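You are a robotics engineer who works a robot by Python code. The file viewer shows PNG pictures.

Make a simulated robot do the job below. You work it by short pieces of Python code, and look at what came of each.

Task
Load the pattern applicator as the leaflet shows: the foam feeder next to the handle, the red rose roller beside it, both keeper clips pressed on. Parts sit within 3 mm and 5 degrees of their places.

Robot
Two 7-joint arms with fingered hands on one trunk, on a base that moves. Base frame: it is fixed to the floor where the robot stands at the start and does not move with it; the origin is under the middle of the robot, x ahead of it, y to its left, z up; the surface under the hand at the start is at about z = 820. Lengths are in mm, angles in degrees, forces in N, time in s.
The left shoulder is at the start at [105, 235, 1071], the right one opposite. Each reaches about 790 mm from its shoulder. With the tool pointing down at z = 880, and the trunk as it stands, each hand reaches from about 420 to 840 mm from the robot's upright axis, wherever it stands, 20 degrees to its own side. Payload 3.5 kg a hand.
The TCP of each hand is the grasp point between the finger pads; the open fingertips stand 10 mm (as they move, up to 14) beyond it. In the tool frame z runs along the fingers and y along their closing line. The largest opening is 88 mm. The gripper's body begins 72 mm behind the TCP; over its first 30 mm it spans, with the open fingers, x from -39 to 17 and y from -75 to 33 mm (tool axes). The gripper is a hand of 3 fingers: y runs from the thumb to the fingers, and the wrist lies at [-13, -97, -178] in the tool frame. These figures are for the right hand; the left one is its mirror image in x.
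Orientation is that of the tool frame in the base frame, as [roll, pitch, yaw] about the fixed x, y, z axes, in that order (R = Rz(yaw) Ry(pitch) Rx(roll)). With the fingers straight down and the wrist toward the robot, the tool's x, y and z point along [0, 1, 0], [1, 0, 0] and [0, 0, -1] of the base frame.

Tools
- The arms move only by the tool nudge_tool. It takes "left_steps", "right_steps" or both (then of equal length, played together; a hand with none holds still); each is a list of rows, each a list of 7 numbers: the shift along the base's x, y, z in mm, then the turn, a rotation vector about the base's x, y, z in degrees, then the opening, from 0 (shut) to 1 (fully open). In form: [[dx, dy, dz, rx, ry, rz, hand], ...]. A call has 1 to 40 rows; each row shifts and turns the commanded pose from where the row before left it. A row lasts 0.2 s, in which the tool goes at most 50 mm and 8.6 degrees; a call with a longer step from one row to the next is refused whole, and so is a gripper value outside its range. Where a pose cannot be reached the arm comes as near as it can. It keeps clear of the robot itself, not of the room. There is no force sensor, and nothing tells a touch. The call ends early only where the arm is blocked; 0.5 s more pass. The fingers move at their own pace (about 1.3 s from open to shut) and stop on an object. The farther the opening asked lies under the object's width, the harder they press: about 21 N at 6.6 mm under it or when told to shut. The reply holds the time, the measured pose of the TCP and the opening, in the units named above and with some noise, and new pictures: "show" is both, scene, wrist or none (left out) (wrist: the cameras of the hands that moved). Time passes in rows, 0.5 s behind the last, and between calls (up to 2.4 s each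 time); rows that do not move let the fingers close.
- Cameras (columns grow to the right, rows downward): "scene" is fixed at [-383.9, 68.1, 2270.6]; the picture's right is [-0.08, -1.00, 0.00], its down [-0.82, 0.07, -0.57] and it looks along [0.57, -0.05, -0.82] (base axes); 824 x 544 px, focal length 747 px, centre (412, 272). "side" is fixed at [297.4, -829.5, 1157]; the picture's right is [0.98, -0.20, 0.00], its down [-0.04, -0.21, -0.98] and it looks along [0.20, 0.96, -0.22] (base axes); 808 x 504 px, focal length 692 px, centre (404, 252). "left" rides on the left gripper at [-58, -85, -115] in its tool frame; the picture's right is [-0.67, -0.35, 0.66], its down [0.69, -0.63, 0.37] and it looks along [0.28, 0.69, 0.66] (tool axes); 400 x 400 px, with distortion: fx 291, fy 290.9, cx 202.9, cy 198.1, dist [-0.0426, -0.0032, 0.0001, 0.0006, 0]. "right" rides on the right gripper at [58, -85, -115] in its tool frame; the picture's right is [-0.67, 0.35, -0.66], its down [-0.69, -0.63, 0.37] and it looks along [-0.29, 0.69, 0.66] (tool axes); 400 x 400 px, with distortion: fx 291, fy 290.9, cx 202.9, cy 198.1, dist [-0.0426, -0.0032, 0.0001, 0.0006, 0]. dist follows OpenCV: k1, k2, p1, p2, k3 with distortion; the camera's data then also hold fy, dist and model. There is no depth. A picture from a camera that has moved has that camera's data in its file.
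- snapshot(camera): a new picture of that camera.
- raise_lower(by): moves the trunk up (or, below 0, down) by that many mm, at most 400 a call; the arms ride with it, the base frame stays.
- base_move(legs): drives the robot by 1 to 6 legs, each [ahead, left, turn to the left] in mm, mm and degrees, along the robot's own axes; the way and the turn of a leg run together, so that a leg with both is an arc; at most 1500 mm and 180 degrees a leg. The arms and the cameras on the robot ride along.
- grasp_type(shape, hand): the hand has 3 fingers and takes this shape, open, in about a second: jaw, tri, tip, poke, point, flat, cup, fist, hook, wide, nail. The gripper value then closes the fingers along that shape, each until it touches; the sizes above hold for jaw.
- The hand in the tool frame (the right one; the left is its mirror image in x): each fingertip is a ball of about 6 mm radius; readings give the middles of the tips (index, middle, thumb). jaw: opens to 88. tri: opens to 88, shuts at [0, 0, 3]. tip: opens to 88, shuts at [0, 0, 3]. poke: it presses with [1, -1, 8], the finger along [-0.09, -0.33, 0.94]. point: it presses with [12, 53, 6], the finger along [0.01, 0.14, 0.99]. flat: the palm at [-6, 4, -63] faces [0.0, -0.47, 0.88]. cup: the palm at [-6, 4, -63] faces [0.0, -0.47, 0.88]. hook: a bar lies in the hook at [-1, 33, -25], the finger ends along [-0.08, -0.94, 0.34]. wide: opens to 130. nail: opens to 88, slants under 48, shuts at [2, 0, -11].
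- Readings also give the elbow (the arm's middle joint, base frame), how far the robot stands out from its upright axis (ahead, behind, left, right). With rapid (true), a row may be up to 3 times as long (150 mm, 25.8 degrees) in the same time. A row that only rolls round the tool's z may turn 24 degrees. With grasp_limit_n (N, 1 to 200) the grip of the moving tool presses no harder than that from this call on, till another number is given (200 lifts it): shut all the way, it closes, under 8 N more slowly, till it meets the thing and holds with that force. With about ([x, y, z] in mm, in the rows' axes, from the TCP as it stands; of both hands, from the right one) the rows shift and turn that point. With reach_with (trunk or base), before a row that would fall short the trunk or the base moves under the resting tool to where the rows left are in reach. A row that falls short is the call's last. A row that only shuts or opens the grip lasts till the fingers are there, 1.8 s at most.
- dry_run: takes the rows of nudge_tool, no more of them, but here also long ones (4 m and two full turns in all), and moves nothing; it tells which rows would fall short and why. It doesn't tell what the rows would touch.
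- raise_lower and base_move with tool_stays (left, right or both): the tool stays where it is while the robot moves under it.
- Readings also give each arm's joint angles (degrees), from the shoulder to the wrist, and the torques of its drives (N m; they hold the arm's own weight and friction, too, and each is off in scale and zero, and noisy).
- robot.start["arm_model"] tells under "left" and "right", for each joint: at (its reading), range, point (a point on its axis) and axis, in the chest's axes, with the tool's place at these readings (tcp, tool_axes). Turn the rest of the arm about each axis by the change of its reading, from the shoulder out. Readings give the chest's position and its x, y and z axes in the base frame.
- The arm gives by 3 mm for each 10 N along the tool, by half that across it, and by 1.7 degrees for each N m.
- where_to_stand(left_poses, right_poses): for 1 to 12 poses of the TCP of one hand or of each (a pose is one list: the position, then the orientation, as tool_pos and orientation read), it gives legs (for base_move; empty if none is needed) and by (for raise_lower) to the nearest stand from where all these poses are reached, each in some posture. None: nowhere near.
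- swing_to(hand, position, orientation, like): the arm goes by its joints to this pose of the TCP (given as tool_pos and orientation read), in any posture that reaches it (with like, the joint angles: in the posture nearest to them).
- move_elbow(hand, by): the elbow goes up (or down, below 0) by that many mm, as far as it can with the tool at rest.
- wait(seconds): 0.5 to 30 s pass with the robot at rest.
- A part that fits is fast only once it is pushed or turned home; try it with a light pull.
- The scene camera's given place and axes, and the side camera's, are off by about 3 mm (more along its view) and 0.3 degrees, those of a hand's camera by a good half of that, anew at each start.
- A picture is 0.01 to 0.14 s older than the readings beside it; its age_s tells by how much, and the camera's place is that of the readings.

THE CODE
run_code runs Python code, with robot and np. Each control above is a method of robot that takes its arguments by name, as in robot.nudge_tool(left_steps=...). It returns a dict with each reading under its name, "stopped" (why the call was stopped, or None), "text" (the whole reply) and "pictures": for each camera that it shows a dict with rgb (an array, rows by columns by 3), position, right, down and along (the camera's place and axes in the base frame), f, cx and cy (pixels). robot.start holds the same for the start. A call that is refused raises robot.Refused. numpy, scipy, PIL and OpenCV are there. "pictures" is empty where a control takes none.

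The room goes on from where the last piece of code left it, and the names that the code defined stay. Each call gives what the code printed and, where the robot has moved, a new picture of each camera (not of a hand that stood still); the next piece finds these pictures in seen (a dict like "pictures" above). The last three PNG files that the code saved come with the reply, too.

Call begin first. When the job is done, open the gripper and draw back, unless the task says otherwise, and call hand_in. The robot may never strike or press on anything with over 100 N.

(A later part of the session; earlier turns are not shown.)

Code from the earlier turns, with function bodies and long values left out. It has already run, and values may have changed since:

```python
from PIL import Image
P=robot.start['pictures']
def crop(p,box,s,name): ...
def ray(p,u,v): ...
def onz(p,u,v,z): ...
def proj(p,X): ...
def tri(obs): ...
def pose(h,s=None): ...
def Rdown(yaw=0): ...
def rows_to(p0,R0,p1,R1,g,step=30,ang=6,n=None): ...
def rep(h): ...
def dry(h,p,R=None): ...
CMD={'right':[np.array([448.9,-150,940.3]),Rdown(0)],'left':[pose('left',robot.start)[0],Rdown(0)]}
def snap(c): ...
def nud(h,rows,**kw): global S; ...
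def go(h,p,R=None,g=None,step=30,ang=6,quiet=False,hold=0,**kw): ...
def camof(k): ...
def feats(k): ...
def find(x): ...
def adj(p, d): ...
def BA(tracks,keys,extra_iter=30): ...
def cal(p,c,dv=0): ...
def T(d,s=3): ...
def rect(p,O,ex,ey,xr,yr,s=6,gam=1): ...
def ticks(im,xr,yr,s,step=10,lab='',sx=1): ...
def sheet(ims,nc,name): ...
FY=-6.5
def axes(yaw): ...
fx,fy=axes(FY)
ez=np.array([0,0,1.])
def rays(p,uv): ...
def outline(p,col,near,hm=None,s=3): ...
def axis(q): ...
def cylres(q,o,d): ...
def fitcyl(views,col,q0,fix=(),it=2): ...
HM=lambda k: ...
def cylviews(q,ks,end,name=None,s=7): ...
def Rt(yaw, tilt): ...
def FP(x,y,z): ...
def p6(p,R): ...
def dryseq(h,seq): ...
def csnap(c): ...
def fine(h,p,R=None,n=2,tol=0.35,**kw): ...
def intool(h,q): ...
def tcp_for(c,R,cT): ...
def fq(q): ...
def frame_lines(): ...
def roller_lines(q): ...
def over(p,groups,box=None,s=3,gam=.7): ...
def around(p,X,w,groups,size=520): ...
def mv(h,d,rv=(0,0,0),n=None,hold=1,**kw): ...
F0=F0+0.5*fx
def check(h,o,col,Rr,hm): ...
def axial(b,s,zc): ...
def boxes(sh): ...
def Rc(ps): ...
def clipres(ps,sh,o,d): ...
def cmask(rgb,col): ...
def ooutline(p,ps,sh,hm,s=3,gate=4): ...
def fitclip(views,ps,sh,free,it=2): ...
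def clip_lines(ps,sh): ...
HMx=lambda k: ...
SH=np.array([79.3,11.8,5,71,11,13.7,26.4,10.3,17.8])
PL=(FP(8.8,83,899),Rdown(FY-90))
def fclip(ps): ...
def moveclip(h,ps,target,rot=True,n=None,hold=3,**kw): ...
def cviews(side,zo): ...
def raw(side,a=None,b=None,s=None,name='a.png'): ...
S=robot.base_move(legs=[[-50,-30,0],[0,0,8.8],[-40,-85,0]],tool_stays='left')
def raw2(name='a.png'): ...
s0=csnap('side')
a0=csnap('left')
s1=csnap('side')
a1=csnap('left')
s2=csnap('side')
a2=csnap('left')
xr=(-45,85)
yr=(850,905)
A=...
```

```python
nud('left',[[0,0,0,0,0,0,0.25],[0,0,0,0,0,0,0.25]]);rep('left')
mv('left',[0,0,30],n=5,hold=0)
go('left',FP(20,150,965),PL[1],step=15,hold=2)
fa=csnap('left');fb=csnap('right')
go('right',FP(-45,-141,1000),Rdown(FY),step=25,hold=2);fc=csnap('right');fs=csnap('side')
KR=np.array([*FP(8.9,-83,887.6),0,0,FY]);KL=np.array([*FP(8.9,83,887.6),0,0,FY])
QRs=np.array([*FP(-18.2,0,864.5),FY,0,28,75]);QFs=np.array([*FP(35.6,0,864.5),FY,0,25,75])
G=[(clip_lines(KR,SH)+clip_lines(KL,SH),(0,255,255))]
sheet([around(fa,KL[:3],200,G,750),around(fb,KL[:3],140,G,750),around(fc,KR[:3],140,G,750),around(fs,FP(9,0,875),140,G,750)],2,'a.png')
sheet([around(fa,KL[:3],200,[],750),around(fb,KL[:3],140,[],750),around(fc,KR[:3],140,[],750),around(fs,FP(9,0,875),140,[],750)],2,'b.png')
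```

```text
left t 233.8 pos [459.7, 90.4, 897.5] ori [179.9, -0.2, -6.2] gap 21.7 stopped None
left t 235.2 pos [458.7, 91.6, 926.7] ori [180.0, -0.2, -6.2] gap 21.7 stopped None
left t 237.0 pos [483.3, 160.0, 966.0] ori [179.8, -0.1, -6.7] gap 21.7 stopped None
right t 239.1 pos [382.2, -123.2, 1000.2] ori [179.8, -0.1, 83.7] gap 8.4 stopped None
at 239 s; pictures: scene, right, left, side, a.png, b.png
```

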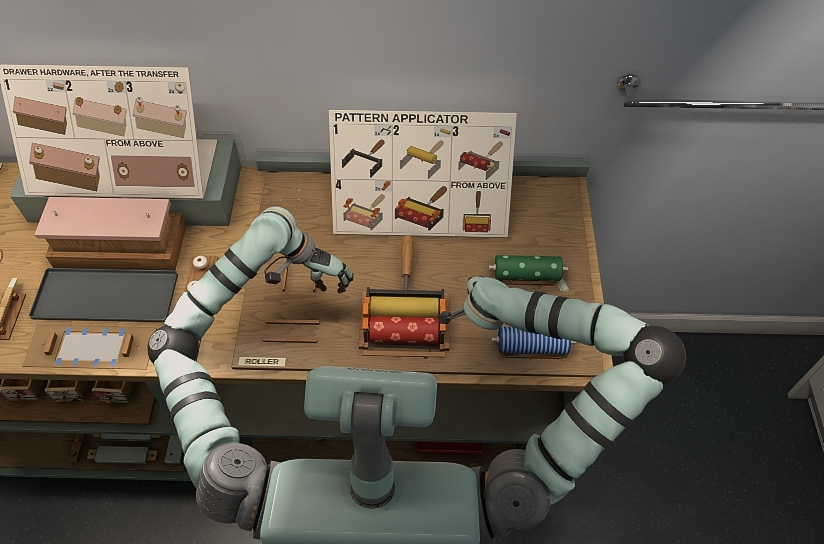

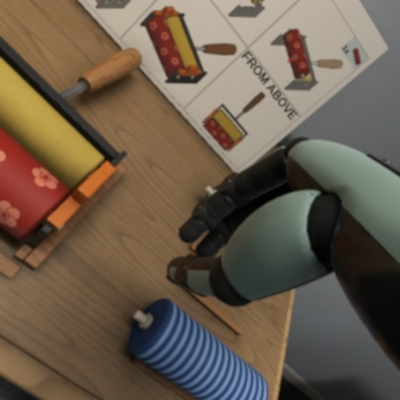

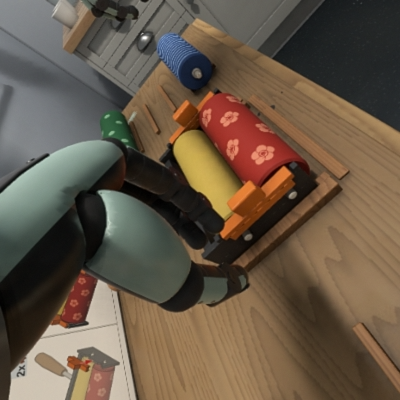

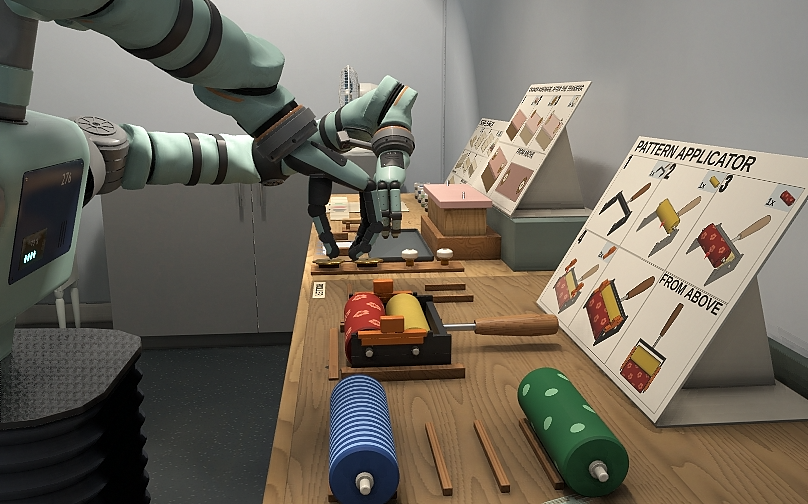

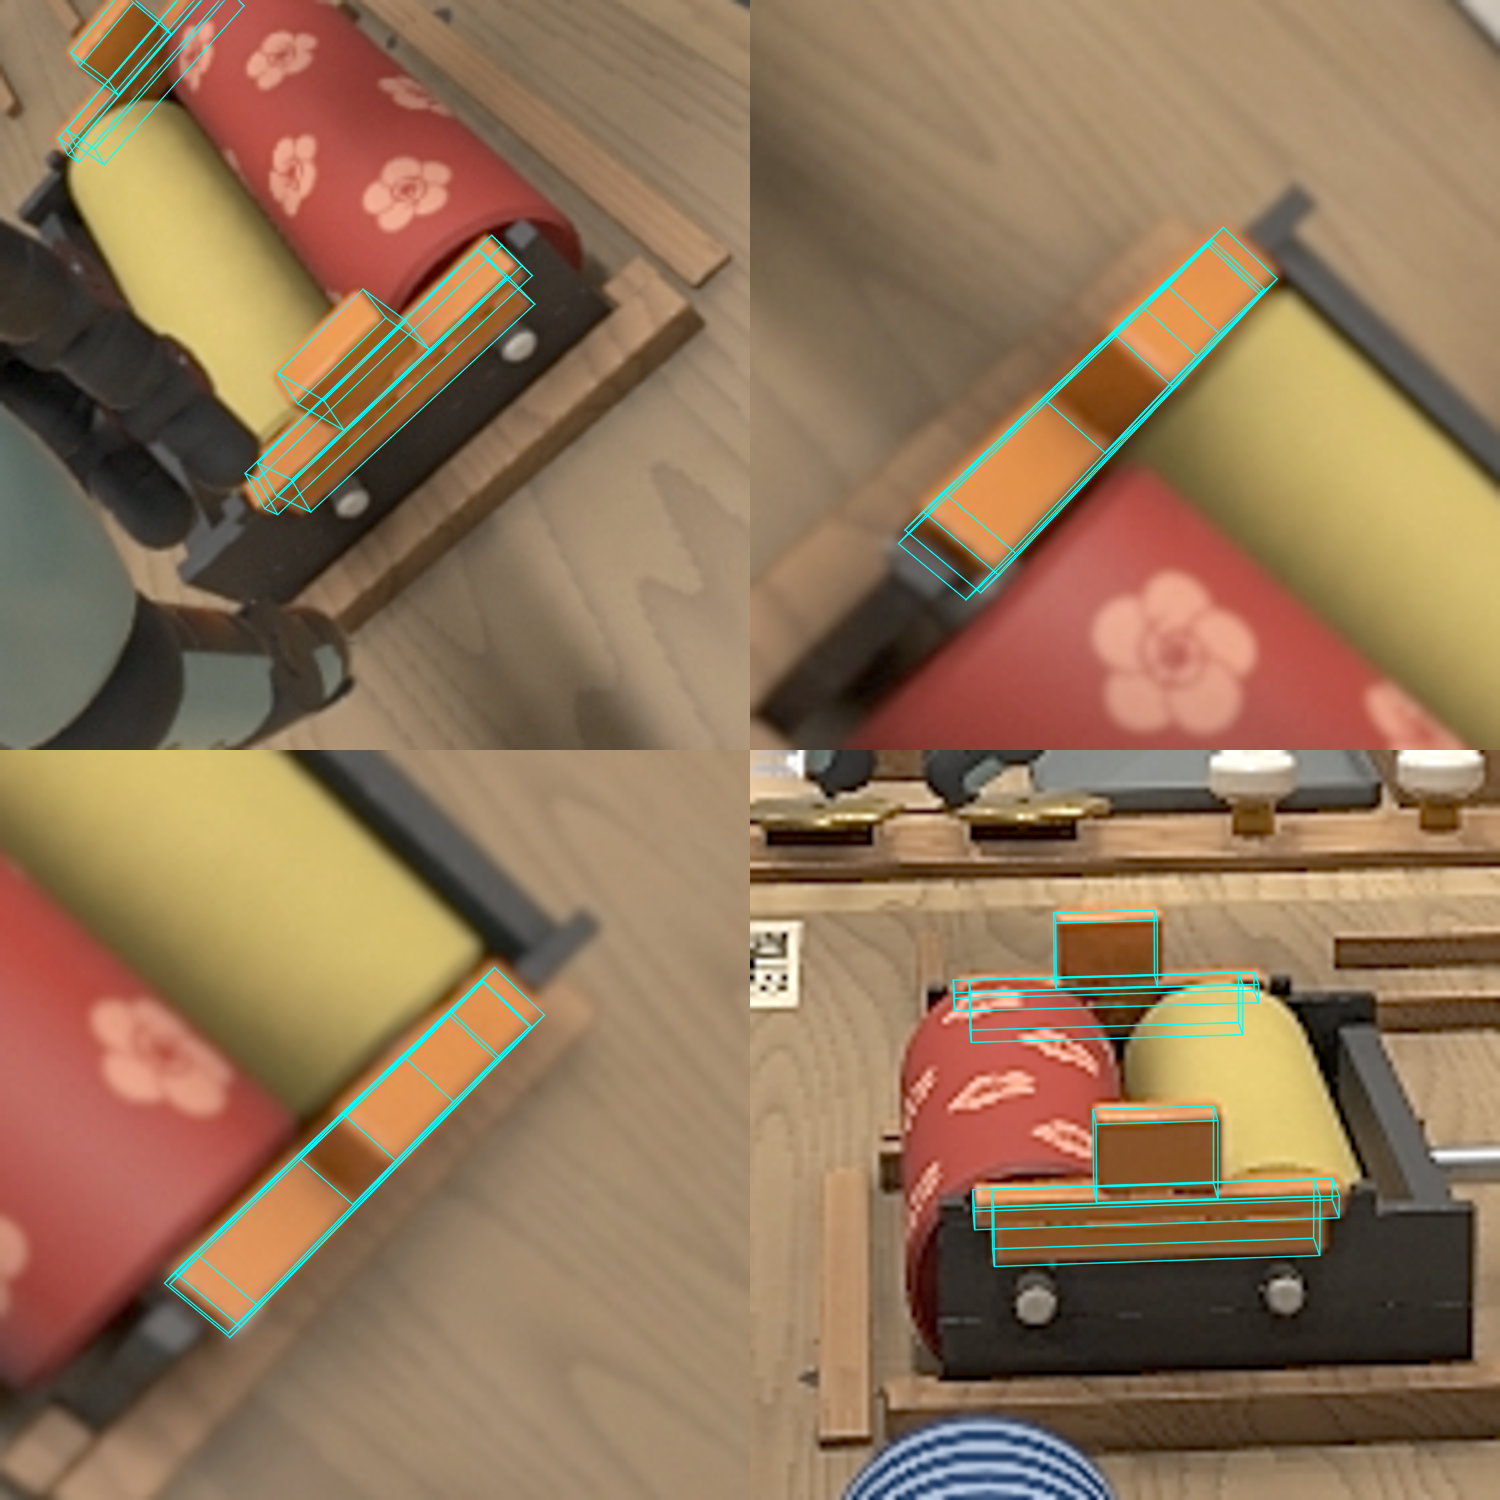

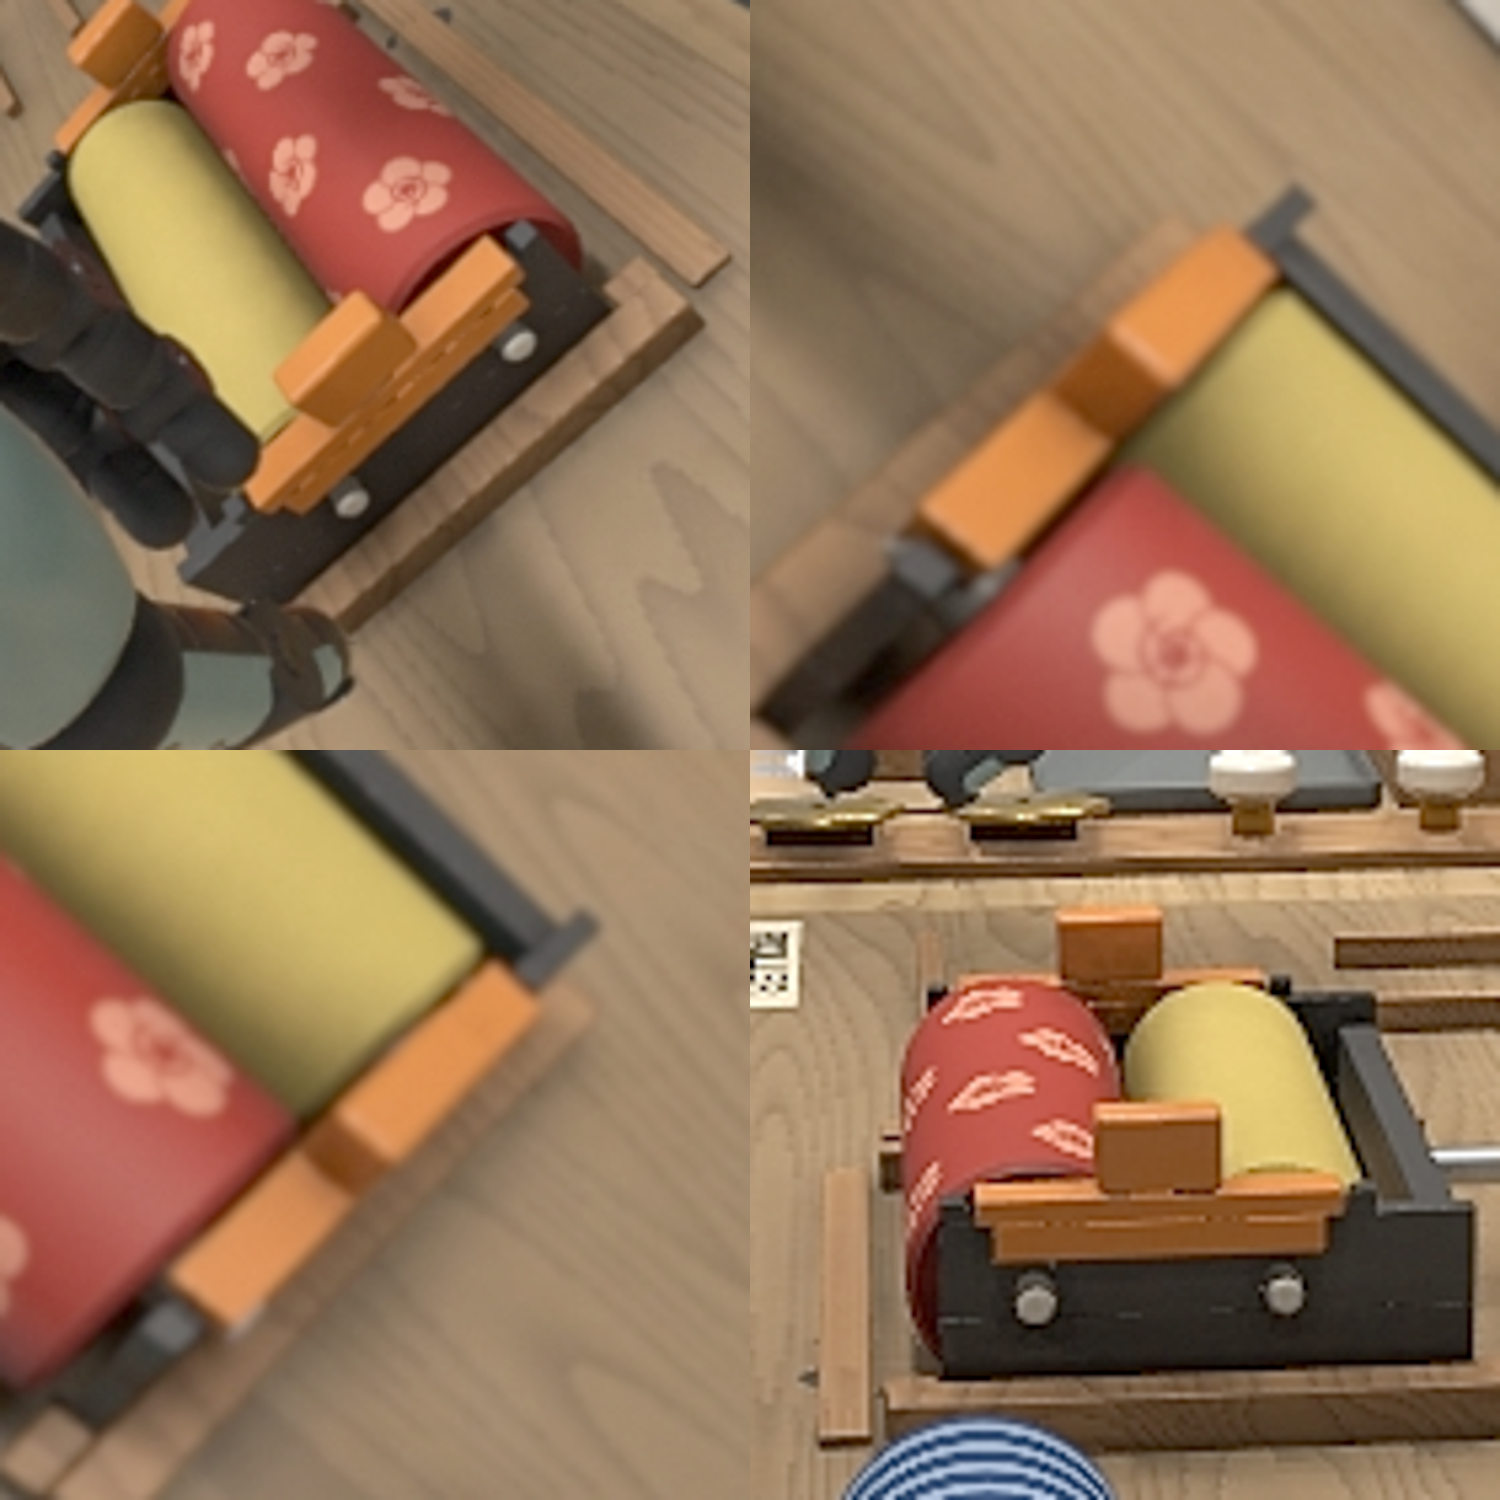

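```python
go('left',[420,300,1080],Rdown(-60),g=1.0,step=25,hold=1,grasp_limit_n=200)
go('right',[350,-260,1100],Rdown(FY),g=1.0,step=25,hold=1)
S=robot.wait(seconds=2)
e1=snap('scene');e2=snap('side')
Image.fromarray(np.vstack([P['scene']['rgb'][50:410],e1['rgb'][50:410]])).resize((1400,1223),Image.BICUBIC).save('a.png')
crop(e2,(300,240,640,504),4,'b.png')
```

```text
left t 241.3 pos [421.8, 301.5, 1079.1] ori [179.9, -0.2, 30.1] gap 81.0 stopped None
right t 243.3 pos [350.4, -258.9, 1100.5] ori [179.8, -0.1, 83.7] gap 82.6 stopped None
at 246 s; pictures: scene, right, left, side, a.png, b.png
```

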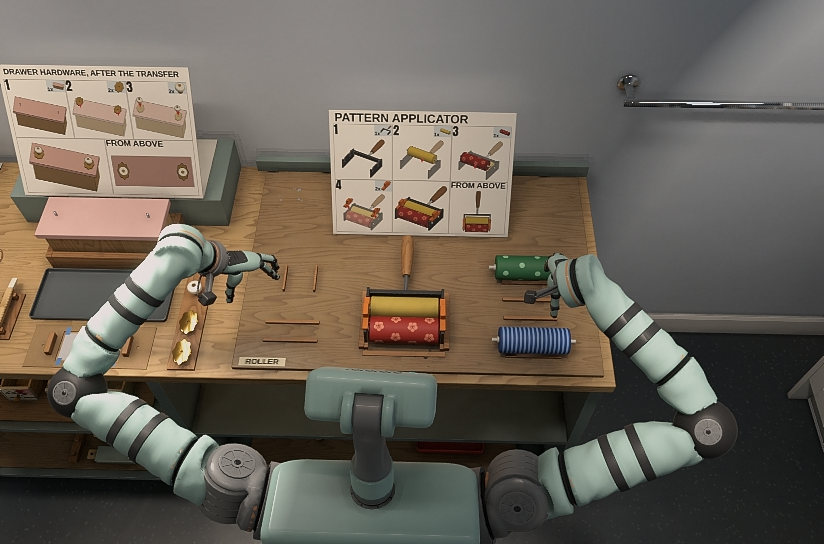

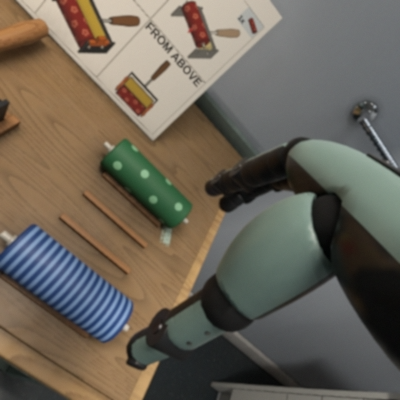

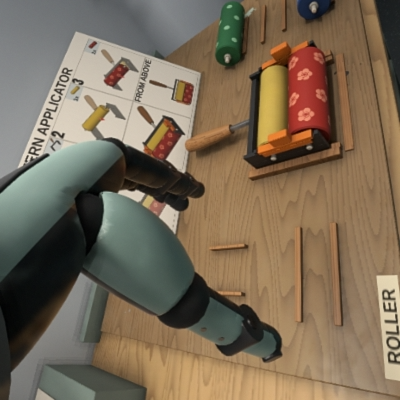

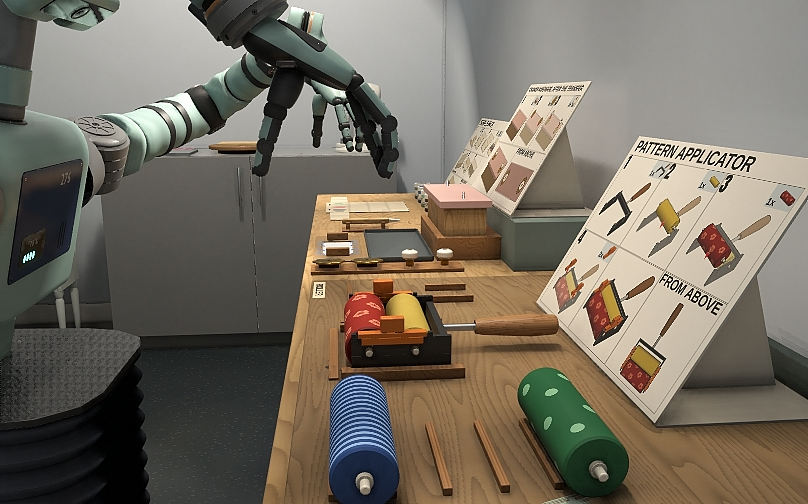

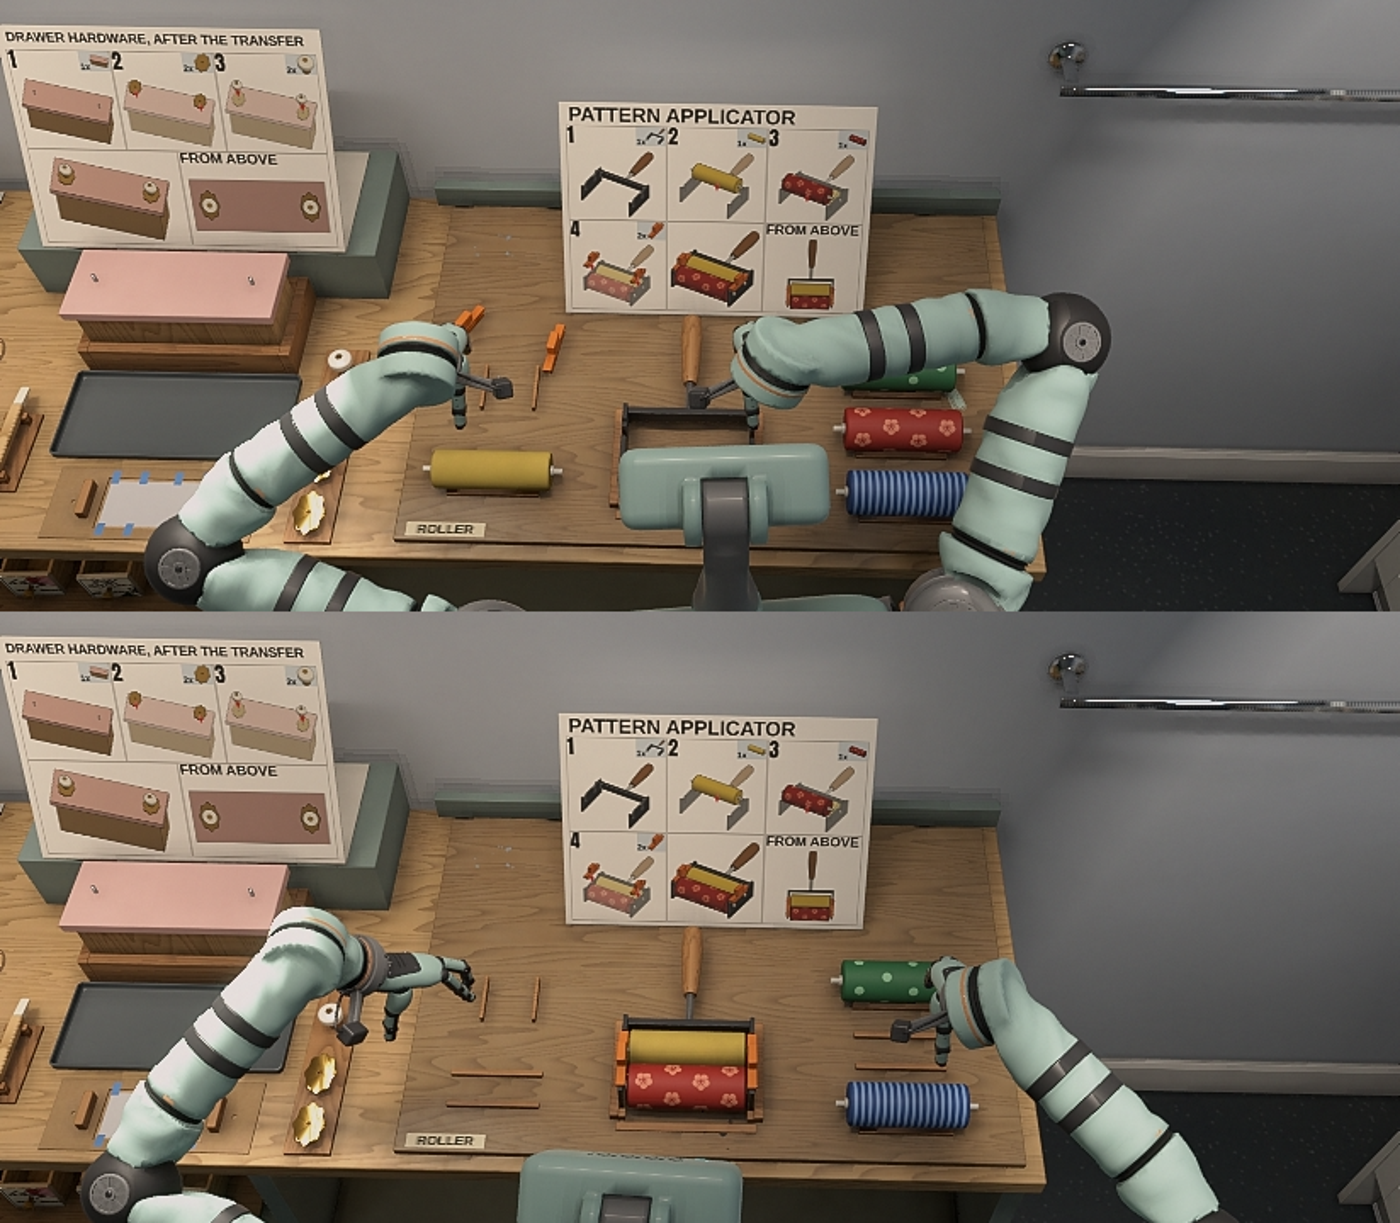

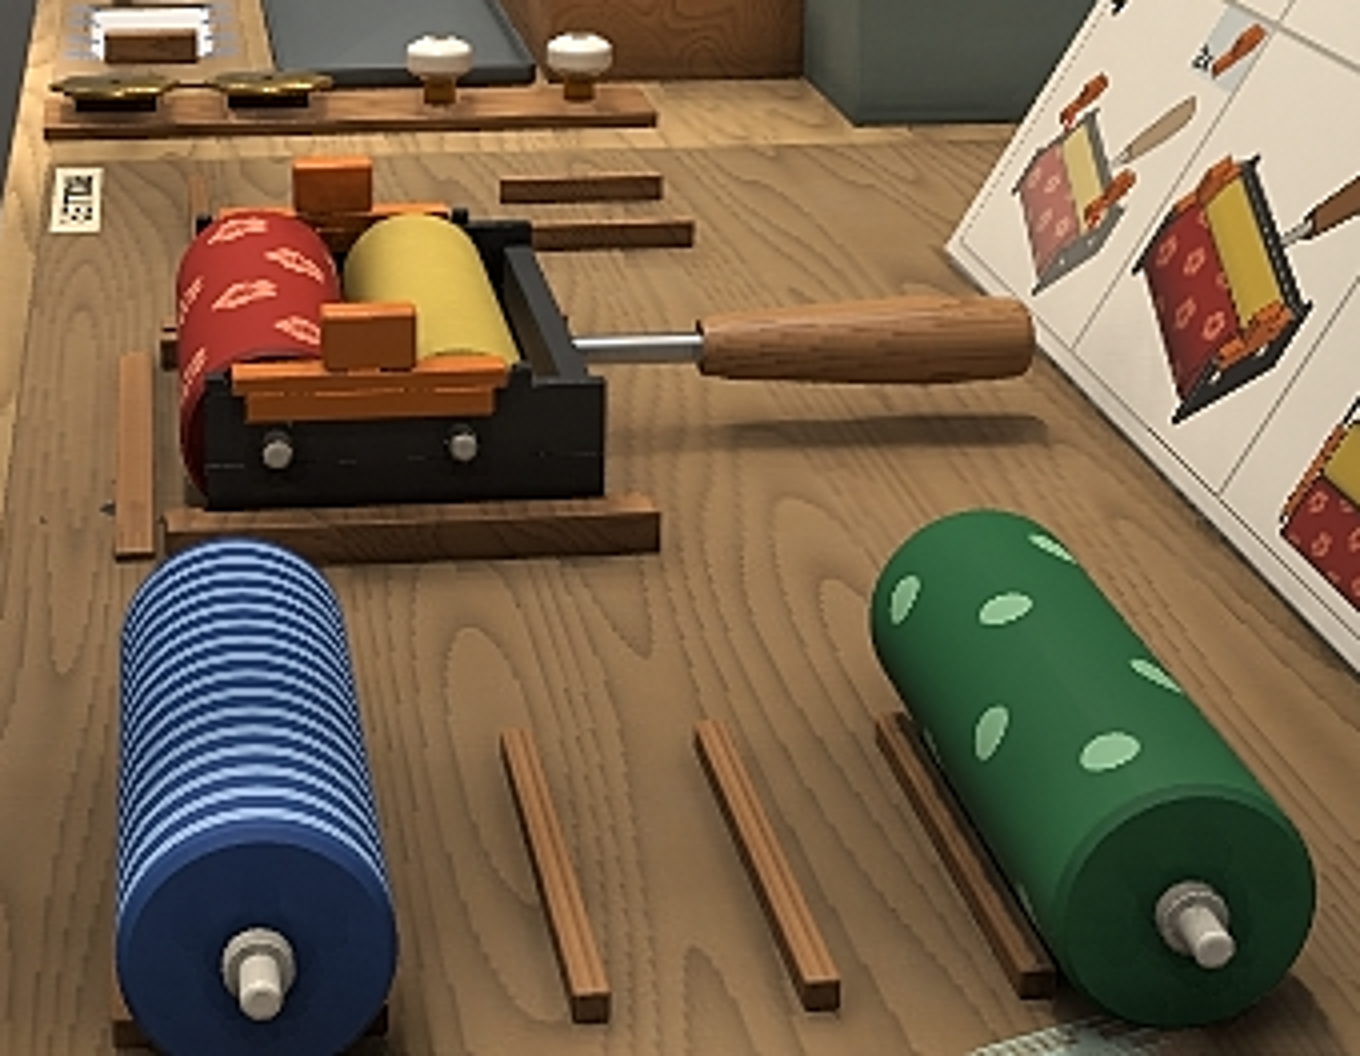

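Request:
hand_in()

```text
Handed in.
```

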